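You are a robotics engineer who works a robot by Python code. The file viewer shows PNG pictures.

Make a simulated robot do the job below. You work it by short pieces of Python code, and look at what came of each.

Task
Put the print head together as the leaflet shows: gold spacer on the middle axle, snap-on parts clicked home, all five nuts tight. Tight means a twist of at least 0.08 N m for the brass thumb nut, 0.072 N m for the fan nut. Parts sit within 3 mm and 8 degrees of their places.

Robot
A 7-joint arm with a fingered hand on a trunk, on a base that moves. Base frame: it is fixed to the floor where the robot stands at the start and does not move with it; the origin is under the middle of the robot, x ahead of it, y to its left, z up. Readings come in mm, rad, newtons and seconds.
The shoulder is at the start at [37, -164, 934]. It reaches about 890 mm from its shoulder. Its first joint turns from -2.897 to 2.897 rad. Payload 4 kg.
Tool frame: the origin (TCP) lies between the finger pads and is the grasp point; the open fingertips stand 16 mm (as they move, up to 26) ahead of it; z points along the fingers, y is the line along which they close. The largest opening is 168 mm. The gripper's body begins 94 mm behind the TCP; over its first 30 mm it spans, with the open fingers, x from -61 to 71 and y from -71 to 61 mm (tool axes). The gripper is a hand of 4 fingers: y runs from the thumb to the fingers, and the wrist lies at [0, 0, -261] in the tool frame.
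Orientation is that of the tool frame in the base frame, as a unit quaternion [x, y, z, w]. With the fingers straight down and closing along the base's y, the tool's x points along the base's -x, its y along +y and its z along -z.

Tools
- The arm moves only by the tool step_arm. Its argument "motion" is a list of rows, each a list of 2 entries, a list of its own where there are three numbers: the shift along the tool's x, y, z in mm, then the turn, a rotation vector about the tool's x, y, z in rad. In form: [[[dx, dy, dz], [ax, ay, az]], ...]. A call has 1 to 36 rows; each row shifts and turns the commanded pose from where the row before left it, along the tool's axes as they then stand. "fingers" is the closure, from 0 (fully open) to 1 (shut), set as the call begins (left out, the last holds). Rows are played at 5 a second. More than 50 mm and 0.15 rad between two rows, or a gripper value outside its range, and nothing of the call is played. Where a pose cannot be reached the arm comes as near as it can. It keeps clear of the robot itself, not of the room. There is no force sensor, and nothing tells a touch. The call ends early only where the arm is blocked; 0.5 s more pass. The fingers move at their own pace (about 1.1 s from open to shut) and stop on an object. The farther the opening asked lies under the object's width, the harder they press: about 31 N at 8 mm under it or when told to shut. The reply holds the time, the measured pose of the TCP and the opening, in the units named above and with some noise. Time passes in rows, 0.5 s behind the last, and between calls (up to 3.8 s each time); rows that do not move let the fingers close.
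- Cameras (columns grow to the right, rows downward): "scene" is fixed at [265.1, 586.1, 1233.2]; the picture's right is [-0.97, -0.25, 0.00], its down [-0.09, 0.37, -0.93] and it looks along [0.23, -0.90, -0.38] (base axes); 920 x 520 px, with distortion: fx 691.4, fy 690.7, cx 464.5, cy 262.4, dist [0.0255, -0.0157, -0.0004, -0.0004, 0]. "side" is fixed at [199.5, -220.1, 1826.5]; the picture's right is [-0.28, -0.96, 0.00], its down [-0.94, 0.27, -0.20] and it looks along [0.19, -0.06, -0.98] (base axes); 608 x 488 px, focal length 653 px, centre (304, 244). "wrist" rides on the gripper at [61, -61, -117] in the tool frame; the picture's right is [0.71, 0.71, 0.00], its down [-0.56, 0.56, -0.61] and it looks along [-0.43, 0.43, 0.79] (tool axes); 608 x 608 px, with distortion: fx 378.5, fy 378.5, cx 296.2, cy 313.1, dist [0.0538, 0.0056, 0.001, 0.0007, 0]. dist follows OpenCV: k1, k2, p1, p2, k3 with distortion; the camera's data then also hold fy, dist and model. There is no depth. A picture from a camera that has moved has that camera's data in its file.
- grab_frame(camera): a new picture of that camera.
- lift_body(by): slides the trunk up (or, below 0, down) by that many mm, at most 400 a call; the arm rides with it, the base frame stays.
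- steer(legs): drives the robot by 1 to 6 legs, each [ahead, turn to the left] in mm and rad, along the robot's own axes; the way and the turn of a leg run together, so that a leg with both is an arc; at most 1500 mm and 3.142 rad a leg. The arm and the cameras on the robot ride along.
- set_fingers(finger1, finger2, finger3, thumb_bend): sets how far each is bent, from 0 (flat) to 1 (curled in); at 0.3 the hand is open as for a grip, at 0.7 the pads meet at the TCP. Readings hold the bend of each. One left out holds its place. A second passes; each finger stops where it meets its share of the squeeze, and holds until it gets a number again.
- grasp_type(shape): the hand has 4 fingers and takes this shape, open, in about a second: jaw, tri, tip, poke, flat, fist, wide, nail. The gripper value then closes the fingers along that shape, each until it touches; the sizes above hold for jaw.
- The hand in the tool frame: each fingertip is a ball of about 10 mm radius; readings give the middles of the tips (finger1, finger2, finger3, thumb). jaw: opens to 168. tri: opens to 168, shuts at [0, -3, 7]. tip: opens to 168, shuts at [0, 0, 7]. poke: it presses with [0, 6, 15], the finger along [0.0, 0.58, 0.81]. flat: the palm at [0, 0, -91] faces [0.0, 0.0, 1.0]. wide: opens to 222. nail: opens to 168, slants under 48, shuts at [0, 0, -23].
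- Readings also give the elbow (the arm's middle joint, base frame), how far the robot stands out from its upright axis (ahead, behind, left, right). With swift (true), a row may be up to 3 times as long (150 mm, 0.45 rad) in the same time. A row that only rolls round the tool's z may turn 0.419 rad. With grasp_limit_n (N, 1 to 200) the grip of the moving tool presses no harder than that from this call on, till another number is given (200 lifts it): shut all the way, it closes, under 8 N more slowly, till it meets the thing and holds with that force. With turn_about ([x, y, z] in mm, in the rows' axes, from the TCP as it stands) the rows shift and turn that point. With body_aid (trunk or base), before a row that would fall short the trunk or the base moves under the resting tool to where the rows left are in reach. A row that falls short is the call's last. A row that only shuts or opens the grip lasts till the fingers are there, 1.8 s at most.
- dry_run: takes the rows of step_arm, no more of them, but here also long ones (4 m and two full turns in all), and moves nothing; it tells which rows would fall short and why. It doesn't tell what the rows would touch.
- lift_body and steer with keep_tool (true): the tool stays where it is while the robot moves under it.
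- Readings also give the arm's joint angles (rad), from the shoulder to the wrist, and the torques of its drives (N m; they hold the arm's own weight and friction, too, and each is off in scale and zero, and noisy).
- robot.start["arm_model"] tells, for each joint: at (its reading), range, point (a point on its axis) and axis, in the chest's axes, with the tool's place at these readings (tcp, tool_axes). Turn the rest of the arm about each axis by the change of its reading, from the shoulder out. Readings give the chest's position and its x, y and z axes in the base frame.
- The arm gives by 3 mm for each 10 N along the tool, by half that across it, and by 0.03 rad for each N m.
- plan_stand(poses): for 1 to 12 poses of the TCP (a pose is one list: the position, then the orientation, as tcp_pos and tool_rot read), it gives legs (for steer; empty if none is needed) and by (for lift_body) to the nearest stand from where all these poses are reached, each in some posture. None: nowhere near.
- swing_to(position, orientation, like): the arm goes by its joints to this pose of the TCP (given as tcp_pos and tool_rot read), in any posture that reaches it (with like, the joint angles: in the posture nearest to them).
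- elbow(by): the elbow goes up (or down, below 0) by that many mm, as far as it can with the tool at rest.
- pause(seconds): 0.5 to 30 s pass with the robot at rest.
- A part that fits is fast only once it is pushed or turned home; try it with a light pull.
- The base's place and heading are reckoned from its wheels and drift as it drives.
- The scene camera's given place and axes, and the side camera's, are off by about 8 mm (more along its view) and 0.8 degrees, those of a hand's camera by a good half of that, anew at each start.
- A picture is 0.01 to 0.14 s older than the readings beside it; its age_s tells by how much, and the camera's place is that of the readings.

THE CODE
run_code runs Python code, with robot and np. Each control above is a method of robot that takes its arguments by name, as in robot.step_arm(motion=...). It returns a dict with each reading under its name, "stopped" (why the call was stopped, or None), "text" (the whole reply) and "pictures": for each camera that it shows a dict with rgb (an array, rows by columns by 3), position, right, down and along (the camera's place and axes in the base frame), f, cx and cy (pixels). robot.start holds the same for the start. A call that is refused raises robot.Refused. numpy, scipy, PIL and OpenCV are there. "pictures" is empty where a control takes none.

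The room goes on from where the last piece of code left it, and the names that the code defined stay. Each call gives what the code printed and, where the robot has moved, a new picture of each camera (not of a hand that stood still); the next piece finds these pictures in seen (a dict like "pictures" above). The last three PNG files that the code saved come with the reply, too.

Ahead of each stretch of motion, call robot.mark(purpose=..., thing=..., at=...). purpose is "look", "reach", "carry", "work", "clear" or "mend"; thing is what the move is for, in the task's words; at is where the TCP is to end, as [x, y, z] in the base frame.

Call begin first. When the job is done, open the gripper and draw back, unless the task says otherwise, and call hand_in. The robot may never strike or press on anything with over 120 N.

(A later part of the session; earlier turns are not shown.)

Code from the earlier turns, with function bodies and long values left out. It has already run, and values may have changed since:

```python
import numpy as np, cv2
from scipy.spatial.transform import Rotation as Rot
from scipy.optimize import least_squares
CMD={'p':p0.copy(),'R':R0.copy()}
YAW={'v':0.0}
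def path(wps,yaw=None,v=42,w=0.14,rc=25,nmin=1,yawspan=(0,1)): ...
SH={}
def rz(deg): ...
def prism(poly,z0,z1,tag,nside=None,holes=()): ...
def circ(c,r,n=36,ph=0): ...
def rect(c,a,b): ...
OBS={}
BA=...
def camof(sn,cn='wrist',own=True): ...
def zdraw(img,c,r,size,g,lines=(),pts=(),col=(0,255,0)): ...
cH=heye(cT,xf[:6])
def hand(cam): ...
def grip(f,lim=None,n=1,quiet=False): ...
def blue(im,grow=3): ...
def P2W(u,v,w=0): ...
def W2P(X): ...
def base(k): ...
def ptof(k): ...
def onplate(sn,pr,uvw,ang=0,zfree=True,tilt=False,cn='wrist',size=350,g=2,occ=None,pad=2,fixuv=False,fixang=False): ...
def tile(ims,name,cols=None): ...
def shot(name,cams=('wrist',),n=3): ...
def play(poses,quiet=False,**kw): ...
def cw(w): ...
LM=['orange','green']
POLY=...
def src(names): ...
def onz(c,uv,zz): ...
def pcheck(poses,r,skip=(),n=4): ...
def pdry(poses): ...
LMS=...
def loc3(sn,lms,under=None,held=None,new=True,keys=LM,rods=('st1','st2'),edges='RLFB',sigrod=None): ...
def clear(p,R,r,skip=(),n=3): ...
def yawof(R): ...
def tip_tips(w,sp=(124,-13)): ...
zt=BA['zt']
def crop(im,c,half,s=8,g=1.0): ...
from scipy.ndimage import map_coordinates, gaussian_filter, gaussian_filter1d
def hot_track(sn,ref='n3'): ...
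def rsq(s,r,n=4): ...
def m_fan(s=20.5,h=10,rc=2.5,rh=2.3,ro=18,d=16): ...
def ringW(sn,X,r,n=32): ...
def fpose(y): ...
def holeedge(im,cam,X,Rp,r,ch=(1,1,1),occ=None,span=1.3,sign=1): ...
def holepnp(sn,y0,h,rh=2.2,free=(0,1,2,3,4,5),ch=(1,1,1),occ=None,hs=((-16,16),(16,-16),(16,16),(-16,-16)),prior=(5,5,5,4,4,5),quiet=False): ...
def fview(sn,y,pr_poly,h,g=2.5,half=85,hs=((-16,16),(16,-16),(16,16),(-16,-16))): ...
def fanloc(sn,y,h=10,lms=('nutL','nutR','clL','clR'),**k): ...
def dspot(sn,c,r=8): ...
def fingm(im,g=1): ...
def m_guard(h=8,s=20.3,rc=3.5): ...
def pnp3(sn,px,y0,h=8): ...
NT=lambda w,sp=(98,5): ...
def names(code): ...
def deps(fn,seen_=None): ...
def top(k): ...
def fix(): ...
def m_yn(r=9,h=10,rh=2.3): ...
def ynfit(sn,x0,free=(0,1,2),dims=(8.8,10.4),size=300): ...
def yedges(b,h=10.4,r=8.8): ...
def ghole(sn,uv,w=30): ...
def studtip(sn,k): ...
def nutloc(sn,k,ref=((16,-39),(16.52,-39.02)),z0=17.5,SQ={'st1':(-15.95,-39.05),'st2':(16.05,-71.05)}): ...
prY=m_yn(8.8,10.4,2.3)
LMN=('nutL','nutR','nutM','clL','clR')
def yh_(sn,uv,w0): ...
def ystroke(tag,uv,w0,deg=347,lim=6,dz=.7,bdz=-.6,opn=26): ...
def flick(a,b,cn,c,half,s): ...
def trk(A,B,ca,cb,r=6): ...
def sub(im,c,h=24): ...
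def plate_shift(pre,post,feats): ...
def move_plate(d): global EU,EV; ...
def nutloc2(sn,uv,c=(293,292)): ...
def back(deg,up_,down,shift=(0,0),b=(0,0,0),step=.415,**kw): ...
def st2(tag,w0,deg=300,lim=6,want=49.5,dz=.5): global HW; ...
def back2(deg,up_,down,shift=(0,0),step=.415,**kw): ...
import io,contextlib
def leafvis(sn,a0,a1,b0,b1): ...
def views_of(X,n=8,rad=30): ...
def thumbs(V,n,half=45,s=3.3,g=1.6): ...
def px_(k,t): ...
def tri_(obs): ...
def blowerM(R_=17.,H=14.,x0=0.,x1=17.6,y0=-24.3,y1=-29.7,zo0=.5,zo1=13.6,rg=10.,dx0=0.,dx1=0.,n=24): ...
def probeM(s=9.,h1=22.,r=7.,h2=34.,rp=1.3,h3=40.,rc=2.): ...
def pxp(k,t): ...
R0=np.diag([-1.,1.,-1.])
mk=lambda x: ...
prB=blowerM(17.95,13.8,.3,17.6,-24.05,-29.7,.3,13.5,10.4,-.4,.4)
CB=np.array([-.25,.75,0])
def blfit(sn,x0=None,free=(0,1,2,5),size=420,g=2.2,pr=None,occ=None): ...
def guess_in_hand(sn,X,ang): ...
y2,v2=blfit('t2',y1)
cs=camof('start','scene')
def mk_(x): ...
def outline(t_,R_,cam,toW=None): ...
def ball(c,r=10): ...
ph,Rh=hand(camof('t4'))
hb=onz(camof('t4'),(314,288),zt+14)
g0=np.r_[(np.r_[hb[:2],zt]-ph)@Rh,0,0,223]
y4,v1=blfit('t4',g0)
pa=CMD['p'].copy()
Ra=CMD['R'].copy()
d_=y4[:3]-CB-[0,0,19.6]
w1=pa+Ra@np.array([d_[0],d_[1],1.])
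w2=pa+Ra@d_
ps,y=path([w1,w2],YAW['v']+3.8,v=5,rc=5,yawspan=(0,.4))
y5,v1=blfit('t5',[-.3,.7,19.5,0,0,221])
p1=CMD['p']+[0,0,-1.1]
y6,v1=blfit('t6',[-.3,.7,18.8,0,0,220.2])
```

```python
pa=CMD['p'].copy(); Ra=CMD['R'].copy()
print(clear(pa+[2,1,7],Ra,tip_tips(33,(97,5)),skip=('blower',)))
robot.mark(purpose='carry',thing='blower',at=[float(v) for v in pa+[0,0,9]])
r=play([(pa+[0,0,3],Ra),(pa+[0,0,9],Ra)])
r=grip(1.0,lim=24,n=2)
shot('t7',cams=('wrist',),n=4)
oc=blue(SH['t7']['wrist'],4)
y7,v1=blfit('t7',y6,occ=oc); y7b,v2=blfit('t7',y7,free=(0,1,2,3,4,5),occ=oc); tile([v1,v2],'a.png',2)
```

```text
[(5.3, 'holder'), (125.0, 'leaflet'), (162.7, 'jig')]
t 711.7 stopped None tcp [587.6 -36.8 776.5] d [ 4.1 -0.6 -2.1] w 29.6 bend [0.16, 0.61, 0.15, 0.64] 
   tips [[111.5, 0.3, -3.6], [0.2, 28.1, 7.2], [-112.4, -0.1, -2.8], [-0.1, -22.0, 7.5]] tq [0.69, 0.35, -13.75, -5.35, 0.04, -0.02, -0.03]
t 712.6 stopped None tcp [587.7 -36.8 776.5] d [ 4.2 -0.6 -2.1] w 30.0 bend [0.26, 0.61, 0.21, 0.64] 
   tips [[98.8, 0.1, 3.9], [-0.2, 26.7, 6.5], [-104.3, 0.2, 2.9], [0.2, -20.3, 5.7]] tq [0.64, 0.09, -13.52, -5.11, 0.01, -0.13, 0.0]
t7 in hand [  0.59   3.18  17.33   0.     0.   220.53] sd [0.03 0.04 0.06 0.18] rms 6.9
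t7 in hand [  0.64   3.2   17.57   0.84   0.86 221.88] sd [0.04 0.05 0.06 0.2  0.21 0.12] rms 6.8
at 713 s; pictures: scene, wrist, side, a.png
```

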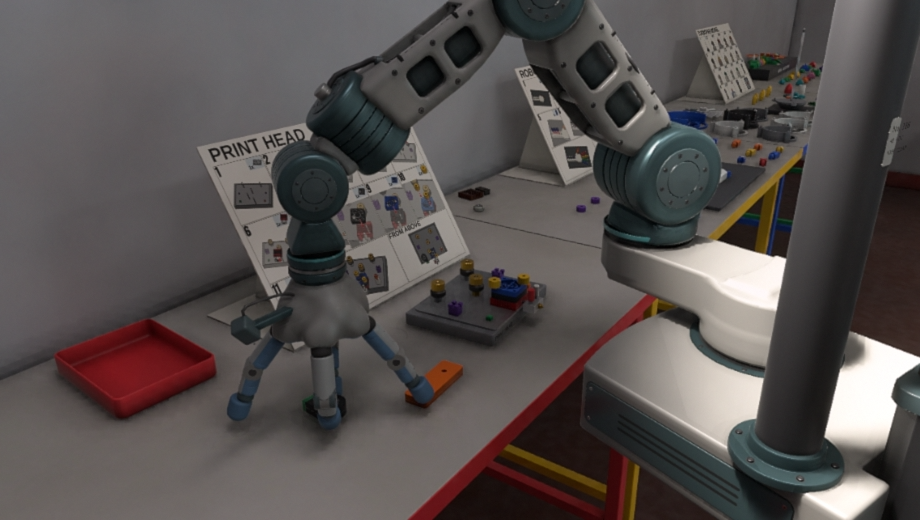

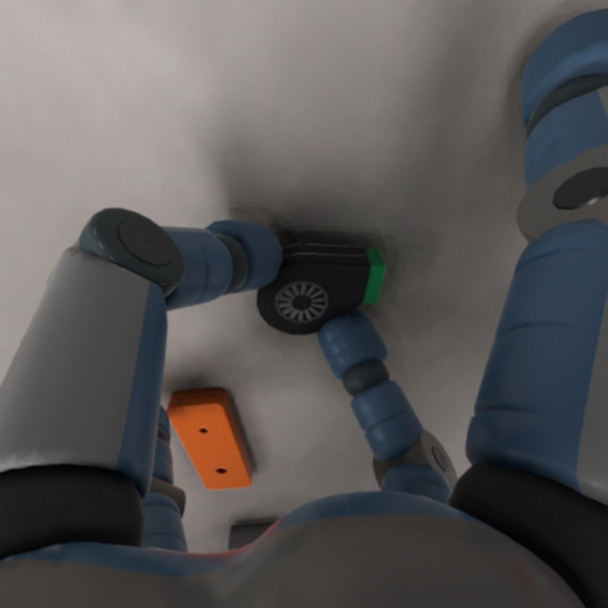

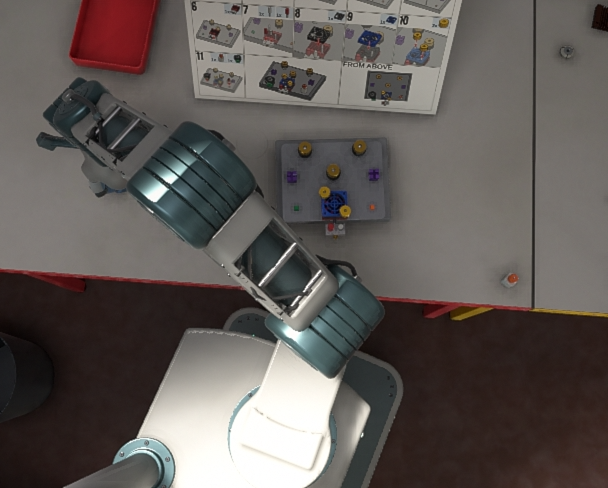

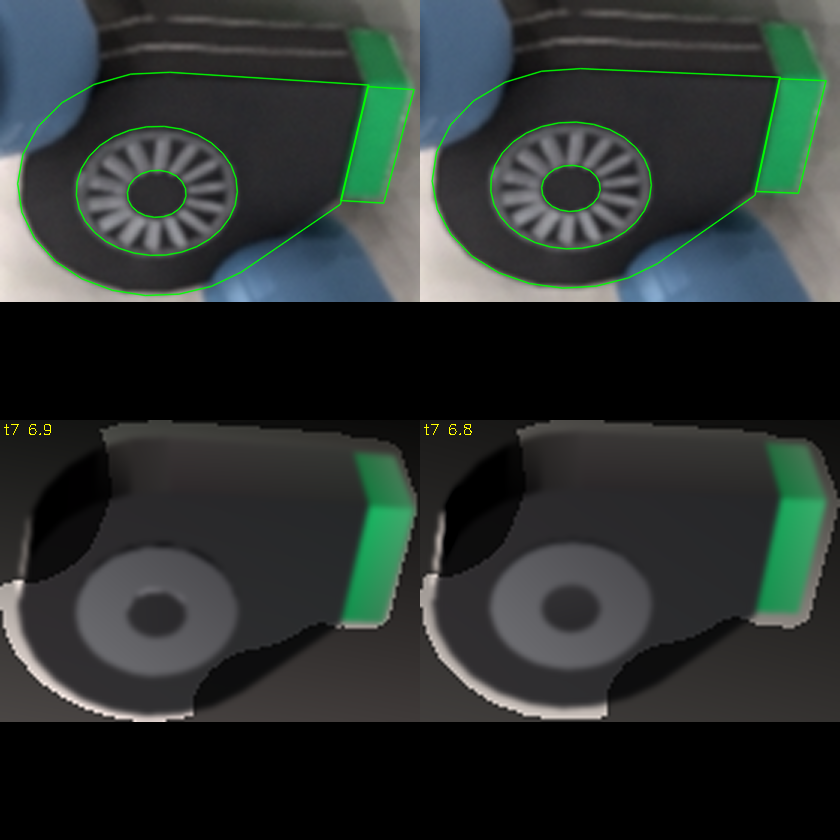

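```python
def bpose(y): return np.array(y[:3]),Rot.from_rotvec(np.radians([y[3],y[4],0])).as_matrix()@R0@rz(y[5])
HB=13.8
def _samp(f,q): return np.stack([map_coordinates(f[...,c],[q[:,1],q[:,0]],order=3,prefilter=False) for c in range(f.shape[2])],1)
from scipy.ndimage import spline_filter
def _prep(sn):
    f=cv2.GaussianBlur(SH[sn]['wrist']['f32'],(0,0),.7).astype(float); L=f.mean(2); Gc=f[...,1]-(f[...,0]+f[...,2])/2
    return np.stack([spline_filter(L),spline_filter(Gc)],2)
gx,gy=np.meshgrid(np.arange(-21,21,.3),np.arange(-33,21,.3)); GP=np.c_[gx.ravel(),gy.ravel()]; rr_=np.hypot(*GP.T); aa_=np.degrees(np.arctan2(GP[:,1],GP[:,0]))%360
REG={'grille':(rr_<11.8,0,HB),'greenj':((GP[:,0]>1.5)&(GP[:,0]<16.5)&(np.abs(GP[:,1]+24.05)<1.6),1,HB-.15),
 'greenf':((GP[:,0]>1.5)&(GP[:,0]<16)&(np.abs(GP[:,1]+29.7)<1.6),1,HB-.3),'greenl':((np.abs(GP[:,0]-.3)<1.6)&(GP[:,1]<-25)&(GP[:,1]>-28.7),1,HB-.3),
 'greenr':((np.abs(GP[:,0]-17.6)<1.4)&(GP[:,1]<-25)&(GP[:,1]>-28.7),1,HB-.3)}
for a0 in range(105,200,19): REG['rim%d'%a0]=((np.abs(rr_-17.95)<1.5)&(aa_>=a0)&(aa_<a0+19),0,HB)
SEAM=np.array([[18,y_,z_] for y_ in np.arange(-22,-2,.3) for z_ in np.arange(4.5,9.5,.3)])
def balign(sn,y0,ref='t5',yref=None,free=(0,1,2,3,4,5),skip=(),seam=True,quiet=False):
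    yref=y5 if yref is None else yref; A=_prep(ref); B=_prep(sn); t_,R_=bpose(yref); sets=[]
    bm=blue(SH[sn]['wrist'],3); t0_,R0_=bpose(y0)
    items=[(k,np.c_[GP[m],np.full(m.sum(),h)],ch) for k,(m,ch,h) in REG.items()]+([('seam',SEAM,0)] if seam else [])
    for k,X,ch in items:
        if k in skip: continue
        q=cH.proj(X@R0_.T+t0_); ok=~bm[q[:,1].round().astype(int),q[:,0].round().astype(int)]
        if ok.mean()<.6: continue
        X=X[ok]; a=_samp(A,cH.proj(X@R_.T+t_))[:,ch]; M=np.c_[a,np.ones(len(a)),X[:,0]-X[:,0].mean(),X[:,1]-X[:,1].mean()]
        if k=='grille': M=np.c_[M,a*X[:,0],a*X[:,1]]
        sets.append((k,X,ch,np.linalg.qr(M)[0]))
    fr=list(free); y0=np.array(y0,float)
    def res(x,each=False):
        y=y0.copy(); y[fr]=x; t,R=bpose(y); out=[]
        for k,X,ch,Q in sets:
            b=_samp(B,cH.proj(X@R.T+t))[:,ch]; out.append(b-Q@(Q.T@b))
        return out if each else np.concatenate(out)
    o=least_squares(res,y0[fr],loss='soft_l1',f_scale=2.,x_scale=np.array([.1,.1,.2,.5,.5,.3])[fr],diff_step=None); y=y0.copy(); y[fr]=o.x
    sd=np.sqrt(np.diag(np.linalg.inv(o.jac.T@o.jac))*np.mean(o.fun**2)*10)
    if not quiet: print(sn,'aligned',y.round(2),'sd',sd.round(2),{s[0]:round(float(e.std()),1) for s,e in zip(sets,res(o.x,True))})
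    return y
for k,g in (('t4',y4),('t2',y2),('t6',y6),('t7',y7)):
    balign(k,g); balign(k,g,free=(0,1,2,5))
print(y5,y4,y2)
```

```text
t4 aligned [ -1.1   13.66  39.55  -0.38  -0.02 223.85] sd [0.09 0.11 0.15 0.24 0.19 0.14] {'grille': 2.5, 'greenj': 1.1, 'greenf': 0.8, 'greenl': 0.4, 'greenr': 0.9, 'rim105': 0.6, 'rim124': 1.5, 'rim143': 1.8, 'rim162': 1.3, 'rim181': 1.8, 'seam': 3.9}
t4 aligned [ -1.06  13.52  39.46   0.     0.   223.77] sd [0.06 0.07 0.13 0.09] {'grille': 2.5, 'greenj': 1.1, 'greenf': 0.7, 'greenl': 0.3, 'greenr': 0.9, 'rim105': 0.6, 'rim124': 1.5, 'rim143': 1.8, 'rim162': 1.3, 'rim181': 2.0, 'seam': 3.9}
t2 aligned [ -1.    -0.46  34.93  -0.41  -0.09 220.29] sd [0.07 0.07 0.11 0.21 0.16 0.1 ] {'grille': 2.7, 'greenj': 1.1, 'greenf': 0.9, 'greenl': 0.7, 'greenr': 0.6, 'rim105': 1.0, 'rim124': 1.7, 'rim143': 1.5, 'rim162': 2.1, 'rim181': 1.2, 'seam': 2.4}
t2 aligned [ -0.94  -0.58  34.86   0.     0.   220.22] sd [0.05 0.05 0.1  0.07] {'grille': 2.7, 'greenj': 1.1, 'greenf': 0.8, 'greenl': 0.5, 'greenr': 0.6, 'rim105': 1.0, 'rim124': 1.7, 'rim143': 1.6, 'rim162': 2.2, 'rim181': 1.6, 'seam': 2.4}
t6 aligned [ -0.09   2.76  19.13  -0.19   0.04 220.8 ] sd [0.06 0.07 0.09 0.18 0.14 0.1 ] {'grille': 3.0, 'greenj': 1.7, 'greenf': 1.0, 'greenl': 0.5, 'greenr': 0.6, 'rim105': 1.2, 'rim124': 0.7, 'rim143': 1.9, 'rim162': 1.0, 'rim181': 1.3, 'seam': 0.8}
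t6 aligned [ -0.09   2.72  19.12   0.     0.   220.73] sd [0.04 0.04 0.08 0.06] {'grille': 3.0, 'greenj': 1.7, 'greenf': 1.0, 'greenl': 0.6, 'greenr': 0.6, 'rim105': 1.2, 'rim124': 0.7, 'rim143': 1.9, 'rim162': 0.9, 'rim181': 1.2, 'seam': 0.8}
t7 aligned [ -0.07   3.39  18.43   2.15  -1.08 220.1 ] sd [0.06 0.07 0.09 0.15 0.13 0.1 ] {'grille': 2.7, 'greenj': 0.9, 'greenf': 0.8, 'greenl': 0.5, 'greenr': 0.6, 'rim105': 0.8, 'rim124': 1.3, 'rim143': 1.7, 'rim162': 0.9, 'rim181': 0.8, 'seam': 2.4}
t7 aligned [  0.14   3.83  18.45   0.     0.   221.12] sd [0.06 0.06 0.11 0.09] {'grille': 3.1, 'greenj': 1.1, 'greenf': 1.9, 'greenl': 1.5, 'greenr': 0.5, 'rim105': 2.3, 'rim124': 2.7, 'rim143': 2.0, 'rim162': 1.7, 'rim181': 2.7, 'seam': 2.5}
[ -0.25   0.38  19.73   0.     0.   220.16] [ -0.8   13.25  38.83   0.     0.   224.79] [ -0.64  -0.71  34.26   0.     0.   221.23]
at 713 s; pictures: none, as the robot has not moved
```

```python
def brect(sn,y,s=14,h=HB,g=2.5):
    uu,vv=np.meshgrid(np.arange(-22,22,1/s),np.arange(22,-33,-1/s)); t_,R_=bpose(y); q=cH.proj(np.c_[uu.ravel(),vv.ravel(),np.full(uu.size,h)]@R_.T+t_).astype(np.float32).reshape(*uu.shape,2)
    f=cv2.remap(SH[sn]['wrist']['f32'],q[...,0],q[...,1],cv2.INTER_CUBIC); T=np.ascontiguousarray(np.clip(f*g,0,255).astype(np.uint8))
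    to=lambda P:np.round(np.c_[(P[:,0]+22)*s,(22-P[:,1])*s]*16).astype(np.int32)
    for P in (circ((0,0),18,60),circ((0,0),10.4,40),rect((9,-26.9),8.7,2.85),np.array([[18,0],[18,-24]])): cv2.polylines(T,[to(np.array(P))],True,(255,0,0),1,cv2.LINE_AA,4)
    return T
def bmeas(sn,y):
    B=_prep(sn); t_,R_=bpose(y); S3=lambda X,ch:_samp(B,cH.proj(X@R_.T+t_))[:,ch]
    A=np.linspace(0,2*np.pi,360,endpoint=False); v=np.mean([S3(np.c_[r*np.cos(A),r*np.sin(A),np.full(360,HB)],0) for r in np.arange(5.5,8.6,.5)],0)
    F=np.fft.rfft(v); n=np.argmax(np.abs(F[8:30]))+8; out={'spokes':(n,round(float(-np.degrees(np.angle(F[n]))/n),2))}
    def edge(P,N,ch,sg,h=HB):
        d=np.arange(-1.5,1.5,.03); o=[]
        for p_,n_ in zip(P,N):
            g=sg*np.gradient(S3(np.c_[p_+d[:,None]*n_,np.full(len(d),h)],ch)); g=np.maximum(g-.3*g.max(),0); o.append((g*d).sum()/g.sum())
        return np.array(o)
    xs=np.arange(2.5,15.6,.5)
    for nm,y_,sg in (('junc',-24.05,-1),('front',-29.7,1)):
        e=edge(np.c_[xs,np.full(len(xs),y_)],[np.array([0,1.])]*len(xs),1,sg); c=np.polyfit(xs-9,e,1); out[nm]=(round(float(np.degrees(c[0])),2),round(float(c[1]),2))
    U=np.c_[np.cos(A[::5]),np.sin(A[::5])]; e=edge(U*10.4,U,0,-1); out['ring']=np.linalg.lstsq(np.c_[U,np.ones(len(U))],e,rcond=None)[0].round(2)
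    a=np.radians(np.arange(85,225,3)); U=np.c_[np.cos(a),np.sin(a)]; e=edge(U*18,U,0,1); out['rim']=np.linalg.lstsq(np.c_[U,np.ones(len(U))],e,rcond=None)[0].round(2)
    ys=np.arange(-22,-2,.5); zz=np.arange(4,10,.03); o=[]
    for y_ in ys:
        g=S3(np.c_[np.full(len(zz),18.),np.full(len(zz),y_),zz],0); g=np.maximum(g-(g.min()+.5*np.ptp(g)),0); o.append((g*zz).sum()/g.sum())
    c=np.polyfit(ys+12,o,1); out['seam']=(round(float(np.degrees(c[0])),2),round(float(c[1]),2))
    return out
yr=np.array([-.06,.23,19.3,0,0,220.8])
for k,g in (('t5',yr),('t4',y4),('t2',y2)):
    y_=yr if k=='t5' else balign(k,g,yref=yr,free=(0,1,2,5),quiet=True); print(k,y_.round(2),bmeas(k,y_))
y7=balign('t7',y7,yref=yr)
tile([brect('t5',yr),brect('t7',y7)],'a.png',2)
```

```text
t5 [ -0.06   0.23  19.3    0.     0.   220.8 ] {'spokes': (np.int64(14), 0.02), 'junc': (-0.24, 0.07), 'front': (0.29, 0.16), 'ring': array([-0.44,  0.04, -0.08]), 'rim': array([-0.06,  0.22, -0.35]), 'seam': (-0.38, 7.5)}
t4 [ -0.85  13.32  38.94   0.     0.   224.43] {'spokes': (np.int64(14), 0.23), 'junc': (0.35, 0.06), 'front': (-0.22, 0.15), 'ring': array([-0.51,  0.1 , -0.04]), 'rim': array([-0.03,  0.18, -0.28]), 'seam': (-2.18, 7.9)}
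t2 [ -0.77  -0.72  34.39   0.     0.   220.86] {'spokes': (np.int64(14), 0.41), 'junc': (0.5, 0.04), 'front': (-0.49, 0.13), 'ring': array([-0.49,  0.09, -0.06]), 'rim': array([-0.11,  0.2 , -0.33]), 'seam': (0.14, 7.72)}
t7 aligned [  0.1    3.22  18.01   2.16  -1.08 220.74] sd [0.06 0.07 0.09 0.15 0.13 0.1 ] {'grille': 2.6, 'greenj': 0.9, 'greenf': 0.8, 'greenl': 0.5, 'greenr': 0.7, 'rim105': 0.9, 'rim124': 1.4, 'rim143': 1.8, 'rim162': 1.0, 'rim181': 0.8, 'seam': 2.4}
at 713 s; pictures: a.png
```

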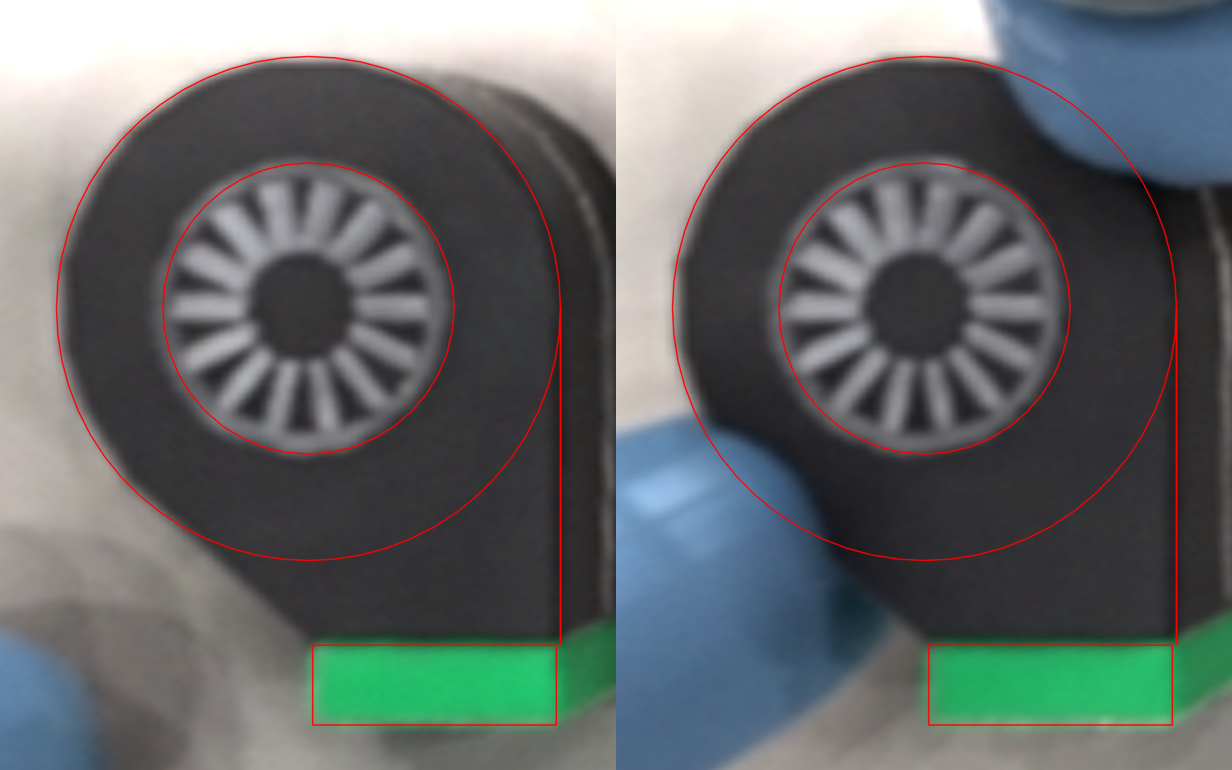

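```python
yr[:3]+=bpose(yr)[1]@np.array([0,.12,0]); y7=balign('t7',y7,yref=yr,quiet=True); print(y7.round(2))
UG=(-62.,-54.7); print(W2P(base('green')))
def hand_for(yb,uvw,ang=0.,tiltfrac=1.):
    "hand pose that puts the held part at uvw, square to the plate"
    y_=np.array(yb,float); y_[3:5]*=tiltfrac; t_,R_=bpose(y_); Rh_=rz(BA['pl'][2]-90+ang)@R_.T; return P2W(*uvw)-Rh_@t_,Rh_
pT,RT=hand_for(y7,(*UG,38),tiltfrac=0); yT=yawof(RT); print(W2P(pT),yT)
hov=pT-np.array([2.,2.5,-2.2])
pa=CMD['p'].copy()
ps,y=path([pa+[-6,-12,58],np.r_[hov[:2]+[18,55],hov[2]+14],hov],yT,rc=35,yawspan=(.06,.86))
tp=np.array([[98,0,4],[0,26.7,6.5],[-104,0,3],[0,-20.3,6]])
print(len(ps),pcheck(ps[2:],tp,skip=('blower',),n=5),pdry(ps))
pF,RF=hand_for(y7,(*UG,0)); print(clear(pF,RF,tp,skip=('plate','jig','green','st1','st2','blower'),n=4)); pF,RF=hand_for(y7,(*UG,0),tiltfrac=0); print(clear(pF,RF,tp,skip=('plate','jig','green','st1','st2','blower'),n=4))
print([np.round(W2P(q[0]),0).tolist() for q in ps[::2]])
```

```text
[  0.03   3.13  18.     2.14  -1.08 220.74]
[-62.07 -54.74   0.  ]
[-59.98 -52.31  56.  ] 34.33961066032063
32 [(8.8, 'yn1M'), (11.6, 'holder'), (15.1, 'st1'), (18.3, 'whiteM'), (19.8, 'redM')] every row is in reach
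[(2.9, 'blockM'), (3.7, 'whiteM'), (4.8, 'yn1M'), (7.6, 'fanM')]
[(2.9, 'blockM'), (4.6, 'yn1M'), (4.8, 'whiteM'), (7.4, 'fanM')]
[[-328.0, 6.0, 10.0], [-324.0, 5.0, 28.0], [-317.0, 3.0, 48.0], [-302.0, -1.0, 62.0], [-282.0, -6.0, 65.0], [-262.0, -11.0, 66.0], [-241.0, -17.0, 67.0], [-221.0, -22.0, 68.0], [-200.0, -28.0, 69.0], [-180.0, -33.0, 69.0], [-160.0, -38.0, 70.0], [-139.0, -44.0, 71.0], [-119.0, -48.0, 70.0], [-98.0, -51.0, 68.0], [-78.0, -52.0, 63.0], [-60.0, -53.0, 59.0]]
at 713 s; pictures: scene, wrist, side
```

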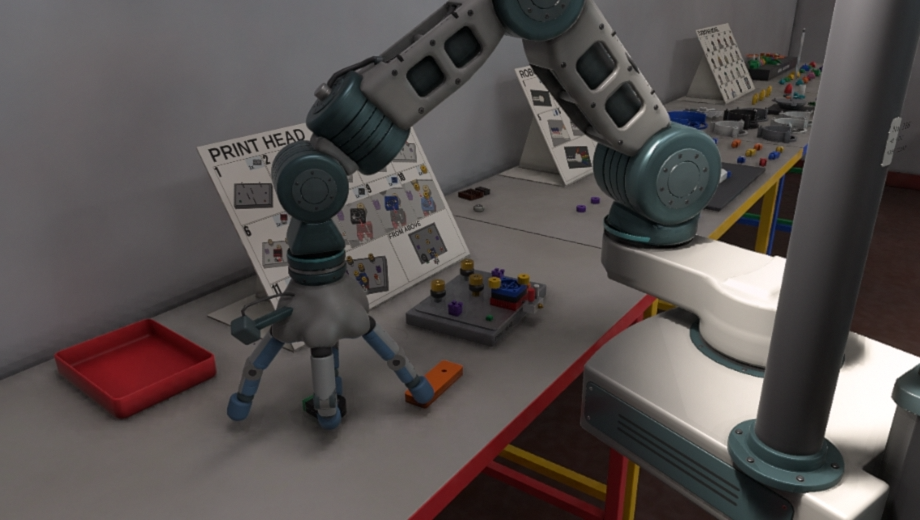

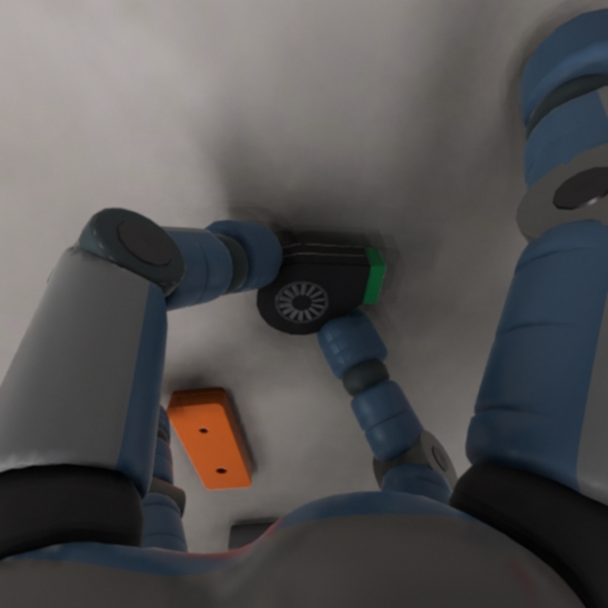

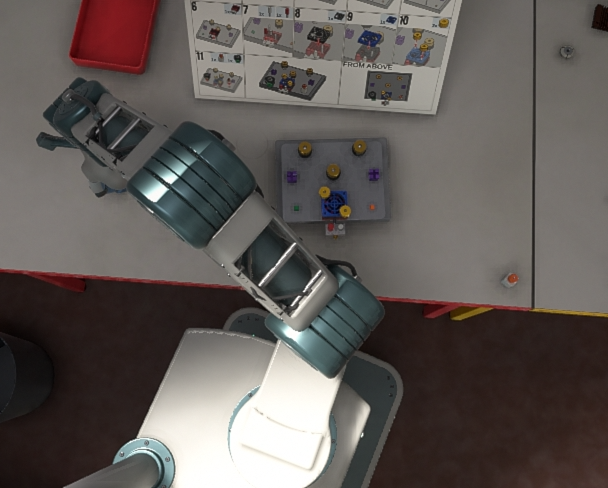

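```python
ps,y=path([pa+[-6,-12,60],np.r_[hov[:2]+[16,45],hov[2]+19],hov],yT,rc=35,yawspan=(.06,.86))
print(len(ps),pcheck(ps[2:],tp,skip=('blower',),n=3))
robot.mark(purpose='carry',thing='blower',at=[float(v) for v in hov])
r=play(ps); YAW['v']=y
POLY.pop('blower',None)
shot('t8',cams=('wrist',),n=4)
y8=balign('t8',y7,yref=yr)
print(LM, list(LMS))
```

```text
32 [(8.8, 'yn1M'), (11.7, 'holder'), (15.1, 'st1')]
t 719.3 stopped None tcp [ 458.5 -284.   832.1] d [ 2.3 -0.5  0.9] w 30.4 bend [0.27, 0.62, 0.27, 0.64] 
   tips [[97.6, -0.3, 5.3], [0.2, 27.1, 5.5], [-97.5, 0.3, 5.0], [0.2, -20.3, 5.7]] tq [0.78, -0.03, -7.96, -4.82, 0.17, -0.1, -0.01]
t8 aligned [ -0.03   2.86  18.     0.86  -1.73 220.51] sd [0.08 0.09 0.12 0.24 0.21 0.17] {'grille': 4.5, 'greenj': 1.3, 'greenf': 1.1, 'greenl': 0.7, 'greenr': 2.2, 'rim105': 1.6, 'rim124': 3.5, 'rim143': 4.9, 'rim162': 3.2, 'rim181': 3.3, 'seam': 2.9}
['orange', 'green'] ['gold', 'spR', 'spL', 'whM', 'whL', 'clR', 'clL', 'whR', 'nutR', 'nutL', 'nutM']
at 719 s; pictures: scene, wrist, side
```

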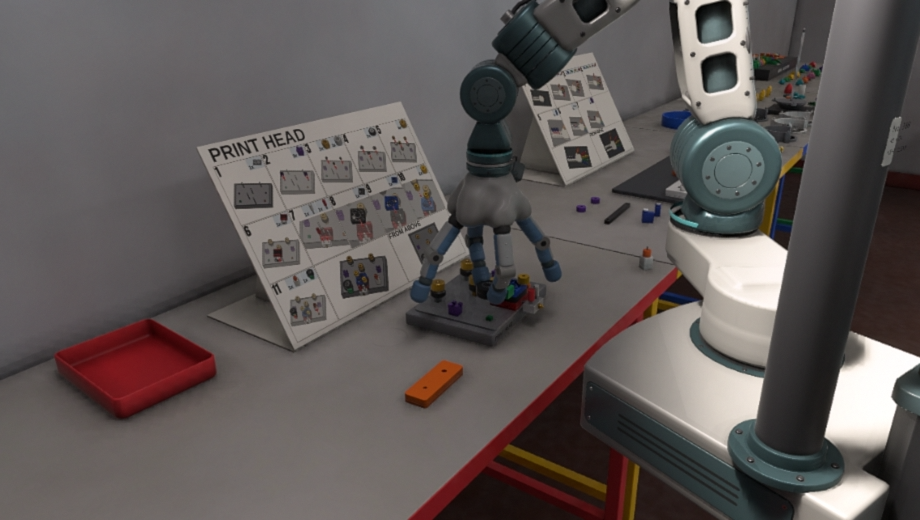

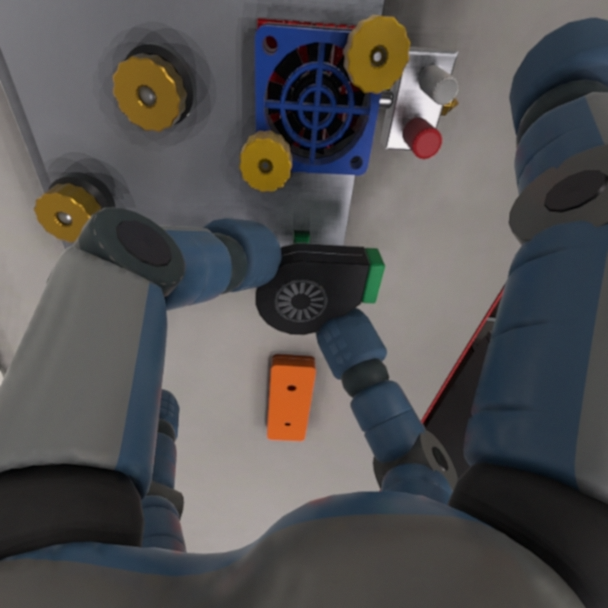

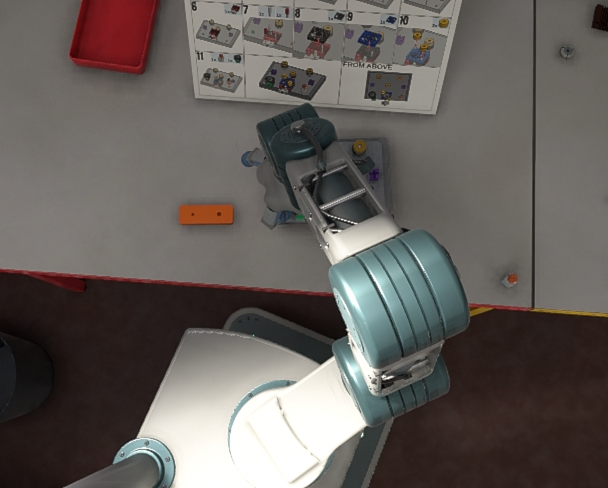

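```python
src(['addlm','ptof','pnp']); print(LMS['nutM'][1:],LMS['clL'][1:]); print(len(prY),[ (q['z0'],q['z1'],np.hypot(*q['poly'][0]).round(2)) for q in prY]); print(W2P(base('st1')),W2P(base('st2')))
import inspect
p,R,V=loc3('t8',LMN,None,None,new=False,rods=(),keys=(),edges='LFB'); print(W2P(p),yawof(R))
tile(V,'a.png',4)
```

```text
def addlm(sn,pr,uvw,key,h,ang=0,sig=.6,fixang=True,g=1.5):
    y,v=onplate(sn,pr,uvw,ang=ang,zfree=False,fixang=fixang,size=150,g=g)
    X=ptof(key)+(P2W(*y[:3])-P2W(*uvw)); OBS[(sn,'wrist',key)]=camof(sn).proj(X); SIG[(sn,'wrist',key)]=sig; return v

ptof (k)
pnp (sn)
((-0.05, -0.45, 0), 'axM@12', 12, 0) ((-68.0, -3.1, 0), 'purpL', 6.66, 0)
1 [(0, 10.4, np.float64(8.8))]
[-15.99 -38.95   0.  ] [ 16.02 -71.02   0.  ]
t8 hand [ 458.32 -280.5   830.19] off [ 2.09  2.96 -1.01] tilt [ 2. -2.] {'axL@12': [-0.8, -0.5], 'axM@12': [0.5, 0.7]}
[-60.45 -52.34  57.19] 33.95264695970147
at 719 s; pictures: a.png
```

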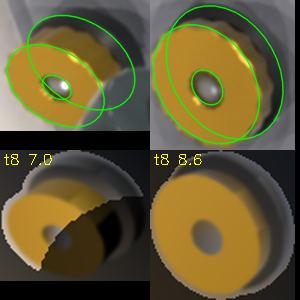

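```python
def bmask(sn,y,grow=2):
    t_,R_=bpose(y); m=np.zeros((608,608),np.uint8)
    for q_ in prB[:2]:
        X=np.vstack([np.c_[q_['poly'],np.full(len(q_['poly']),zz)] for zz in (q_['z0'],q_['z1'])])@R_.T+t_
        cv2.fillConvexPoly(m,cv2.convexHull(np.round(cH.proj(X)).astype(np.int32)),1)
    return cv2.dilate(m,np.ones((2*grow+1,2*grow+1),np.uint8))>0
prPeg=[prism(rect((0,0),3.5,3.5),0,7,'peg')]
sn='t8'; im=SH[sn]['wrist']; oc=bmask(sn,y8,1)|fingm(im,1)
ya,va=onplate(sn,prY,(-15.9,-39.4,30.4),zfree=True,fixang=True,size=300,g=1.5,occ=fingm(im,1)&False,pad=3)
yb_,vb=onplate(sn,prY,(16.1,-71.3,30.4),zfree=True,fixang=True,size=300,g=1.5,occ=fingm(im,1)&False,pad=3)
yg,vg=onplate(sn,prPeg,(*UG,0),zfree=False,fixang=True,size=300,g=2.5,occ=oc,pad=3)
tile([va,vb,vg],'a.png',3)
c=camof(sn); Lq=[c.proj(np.array([P2W(UG[0]+a,UG[1]+b,h) for a,b in ((-3.5,-3.5),(3.5,-3.5),(3.5,3.5),(-3.5,3.5),(-3.5,-3.5))])) for h in (0,7)]
tile([zdraw(im['rgb'],np.array([302,238]),20,600,3.0,Lq),crop(im['f32'],(302,238),20,15,3.0)],'b.png',2)
tile([crop(im['f32'],(345,100),120,5,1.6)],'c.png',1)
```

```text
t8 wrist uvw [-16.24 -39.25  28.9 ] yaw/tilt [0. 0. 0.] sd [0.06 0.03 0.2 ] rms 6.6
t8 wrist uvw [ 16.42 -70.53  30.99] yaw/tilt [0. 0. 0.] sd [0.04 0.06 0.27] rms 16.8
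t8 wrist uvw [-61.72 -55.41   0.  ] yaw/tilt [0. 0. 0.] sd [0.11 0.1 ] rms 3.1
at 719 s; pictures: a.png, b.png, c.png
```

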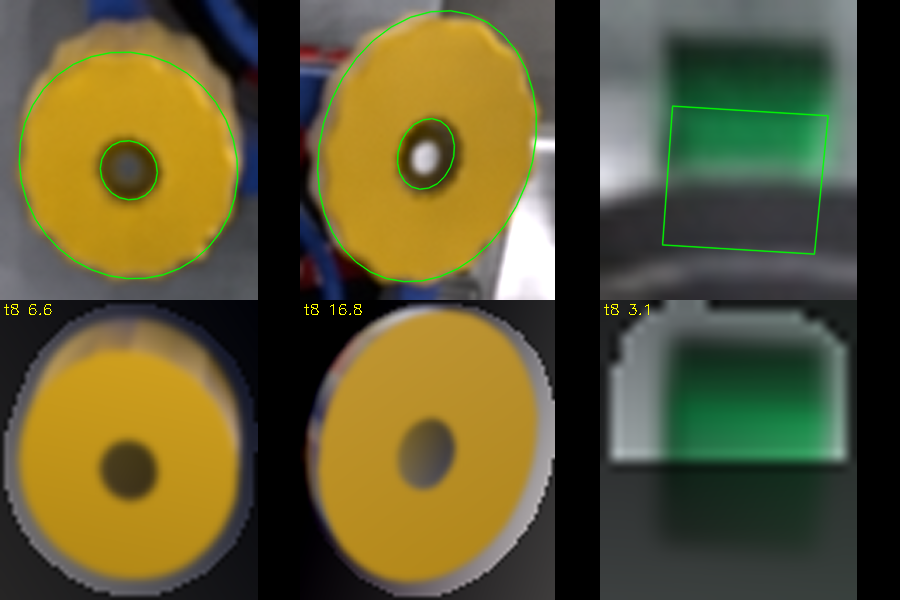

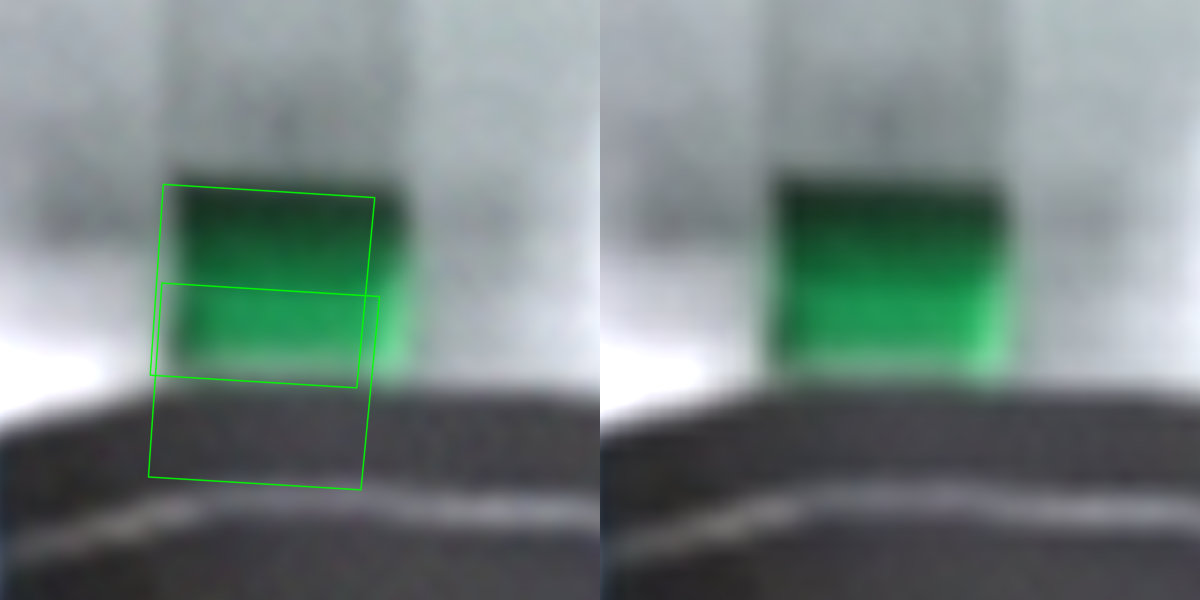

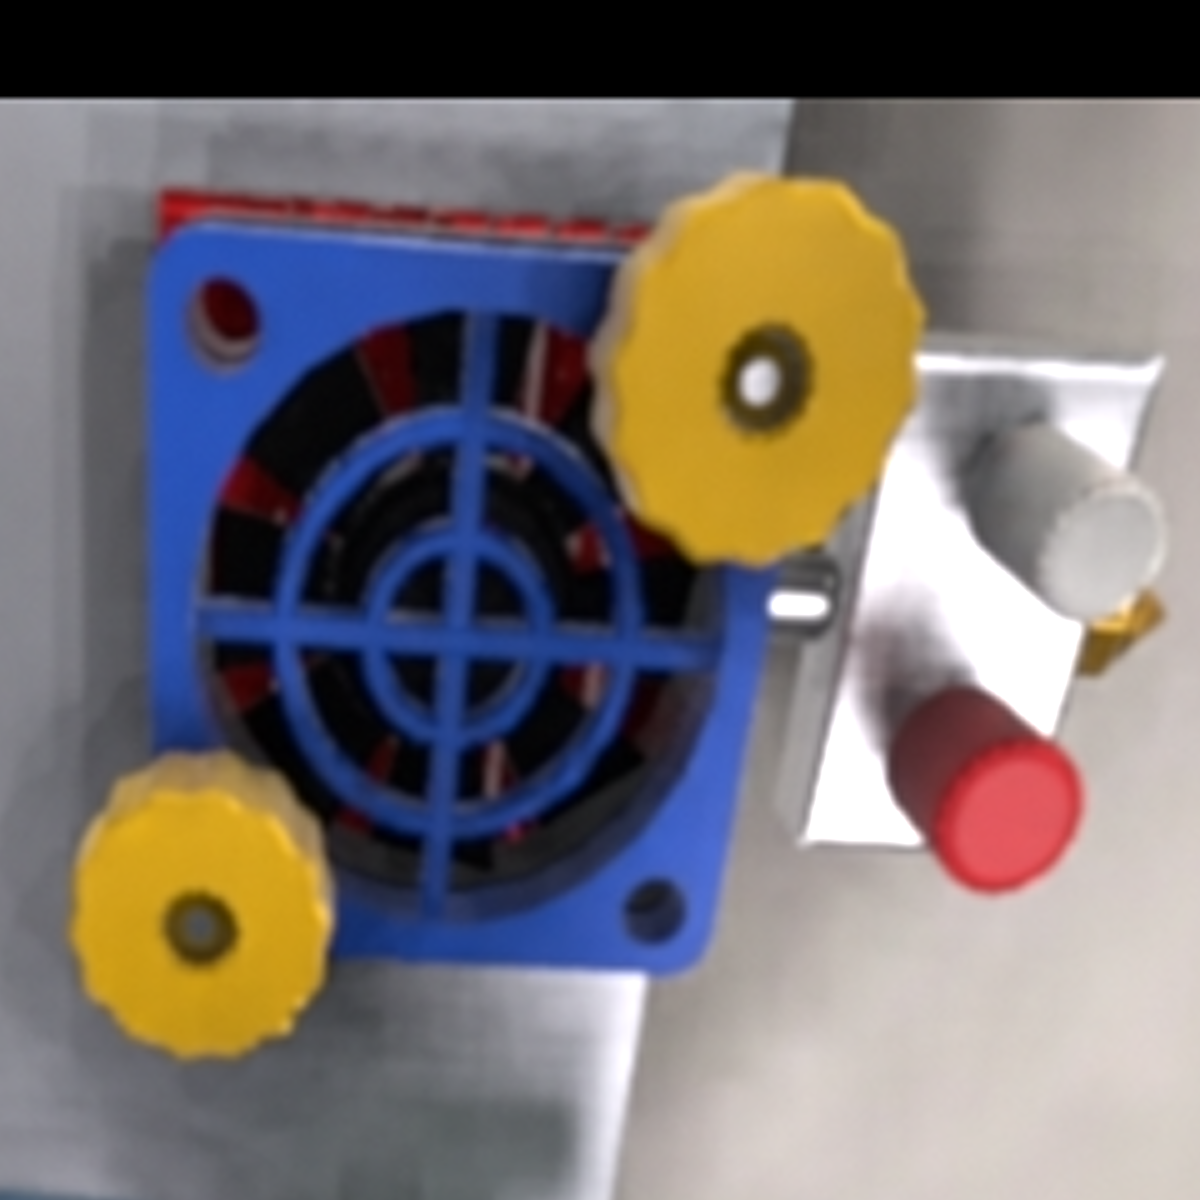

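```python
pk=lambda x,y:np.array([225+x/5,-20+y/5])
c=camof('t8')
PK={'yn2':((16,-71,40.7),pk(767,379)),'yn1':((-16,-39,40.7),pk(201,929)),'cross':((0,-55,30),pk(457,640)),'hBR':((16,-39,30),pk(224,325)),'hFL':((-16,-71,30),pk(654,911)),'red':((-7.6,-93.6,34),pk(1010,817)),'white':((9.5,-93.4,33.7),pk(1103,546)),
'pegA':((UG[0]+3.5,UG[1]+3.5,0),np.array([282+176/15,218+180/15])),'pegB':((UG[0]+3.5,UG[1]-3.5,0),np.array([282+407/15,218+190/15]))}
for k in ('axM@12','axL@12'): PK[k]=(tuple(W2P(ptof(k))),OBS[('t8','wrist',k)])
for k,(X,uv) in PK.items(): print(k,np.round(X,1),(W2P(onz(c,uv,773+X[2]))-X).round(2))
def mypnp(sn,PK,sig,tilt_sd=3e-3,quiet=False):
    p0_,R0_=hand(camof(sn)); Rc=SH[sn]['log']['cmd'][1]; X=np.array([P2W(*v[0]) for v in PK.values()]); U=np.array([v[1] for v in PK.values()]); s=np.array([sig.get(k,.6) for k in PK])
    def pose(x): return p0_+x[:3],Rot.from_rotvec(x[3:]*1e-3).as_matrix()@R0_
    def f(x):
        p,R=pose(x); e=Rot.from_matrix(R@Rc.T).as_rotvec()
        return np.r_[((cH.proj((X-p)@R)-U)/s[:,None]).ravel(),e[:2]/tilt_sd,e[2]/8e-3]
    o=least_squares(f,np.zeros(6)); p,R=pose(o.x); sd=np.sqrt(np.diag(np.linalg.inv(o.jac.T@o.jac)))
    if not quiet: print(sn,'hand',W2P(p).round(2),'yaw %.2f'%yawof(R),'tilt',(1e3*R[:2,2]).round(1),'sd',sd.round(2),'\n',{k:(cH.proj(((P2W(*v[0])-p)@R)[None])[0]-v[1]).round(1).tolist() for k,v in PK.items()})
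    return p,R
p8,R8=mypnp('t8',PK,{'red':2,'white':2,'yn1':.9,'yn2':1.2,'cross':1.2,'hBR':1.2,'hFL':1.2,'pegA':.4,'pegB':.4})
print('peg in hand',((P2W(*UG,7)-p8)@R8).round(2),' by first pose',((P2W(*yg[:2],7)-p)@R).round(2))
```

```text
yn2 [ 16.  -71.   40.7] [ 0.28 -0.08 -0.  ]
yn1 [-16.  -39.   40.7] [ 0.23 -0.4  -0.  ]
cross [  0 -55  30] [ 0.5  -0.51 -0.  ]
hBR [ 16 -39  30] [-0.01 -0.68 -0.  ]
hFL [-16 -71  30] [ 0.3  -0.56 -0.  ]
red [ -7.6 -93.6  34. ] [ 0.53 -0.33 -0.  ]
white [  9.5 -93.4  33.7] [-0.95 -1.69 -0.  ]
pegA [-58.5 -51.2   0. ] [ 0.17 -0.42 -0.  ]
pegB [-58.5 -58.2   0. ] [ 0.33 -1.06 -0.  ]
axM@12 [-0. -0. 12.] [ 0.19  0.15 -0.  ]
axL@12 [-45.  40.  12.] [-0.2  -0.28 -0.  ]
t8 hand [-60.73 -51.67  56.66] yaw 33.76 tilt [1.5 1.2] sd [0.15 0.14 0.32 2.38 2.49 1.78] 
 {'yn2': [1.6, -0.2], 'yn1': [0.2, 0.5], 'cross': [-0.2, 0.9], 'hBR': [-1.1, -1.3], 'hFL': [0.1, 0.2], 'red': [0.9, 0.7], 'white': [-1.9, -5.4], 'pegA': [0.4, -0.0], 'pegB': [-0.9, 0.1], 'axM@12': [1.0, 0.3], 'axL@12': [-0.3, -0.1]}
peg in hand [ 1.14  3.11 49.66]  by first pose [ 1.08  3.3  50.18]
at 719 s; pictures: none, as the robot has not moved
```

```python
def setcam(sn,p,R):
    "store a hand pose as the picture's own camera"
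    HPOSE[sn]=(p,R)
HPOSE={}; setcam('t8',p8,R8)
def projW(sn,X):
    if sn in HPOSE: p,R=HPOSE[sn]; return cH.proj((np.atleast_2d(X)-p)@R)
    return camof(sn).proj(np.atleast_2d(X))
def cyl_lines(uv,r,w0,w1): 
    a=np.linspace(0,2*np.pi,30); return [np.array([P2W(uv[0]+r*np.cos(t),uv[1]+r*np.sin(t),w) for t in a]) for w in (w0,w1)]
with contextlib.redirect_stdout(io.StringIO()):
    loc3('t0',LMN,None,None,new=False,rods=(),edges='RLB')
PL=cyl_lines((-7.6,-93.6),4.8,12,34)+cyl_lines((9.5,-93.4),4,12,33.7)
ims=[]
for k in ['t8','s21','s20','s19','s18','s14','s11','s8','s4']:
    q=projW(k,P2W(1,-93.5,24))[0]
    if (q<10).any() or (q>598).any(): continue
    T=zdraw(SH[k]['wrist']['rgb'],np.round(q).astype(int),50,400,1.5,[projW(k,L) for L in PL]); cv2.putText(T,k,(4,16),0,.6,(255,255,0),2); ims.append(T)
tile(ims,'a.png',4)
sh=shot('t8f',cams=('wrist','scene','side'),n=6)
csd=camof('start','side')
q=cs.proj(P2W(1,-93.5,24)[None])[0]; q2=csd.proj(P2W(1,-93.5,24)[None])[0]
tile([zdraw(SH['t3b']['scene']['rgb'],np.round(q).astype(int),30,600,1.8,[cs.proj(L) for L in PL]),zdraw(SH['t3b']['scene']['rgb'],np.round(q).astype(int),30,600,1.8),zdraw(SH['t3b']['side']['rgb'],np.round(q2).astype(int),22,600,1.5,[csd.proj(L) for L in PL])],'b.png',3)
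```

```text
at 719 s; pictures: a.png, b.png
```

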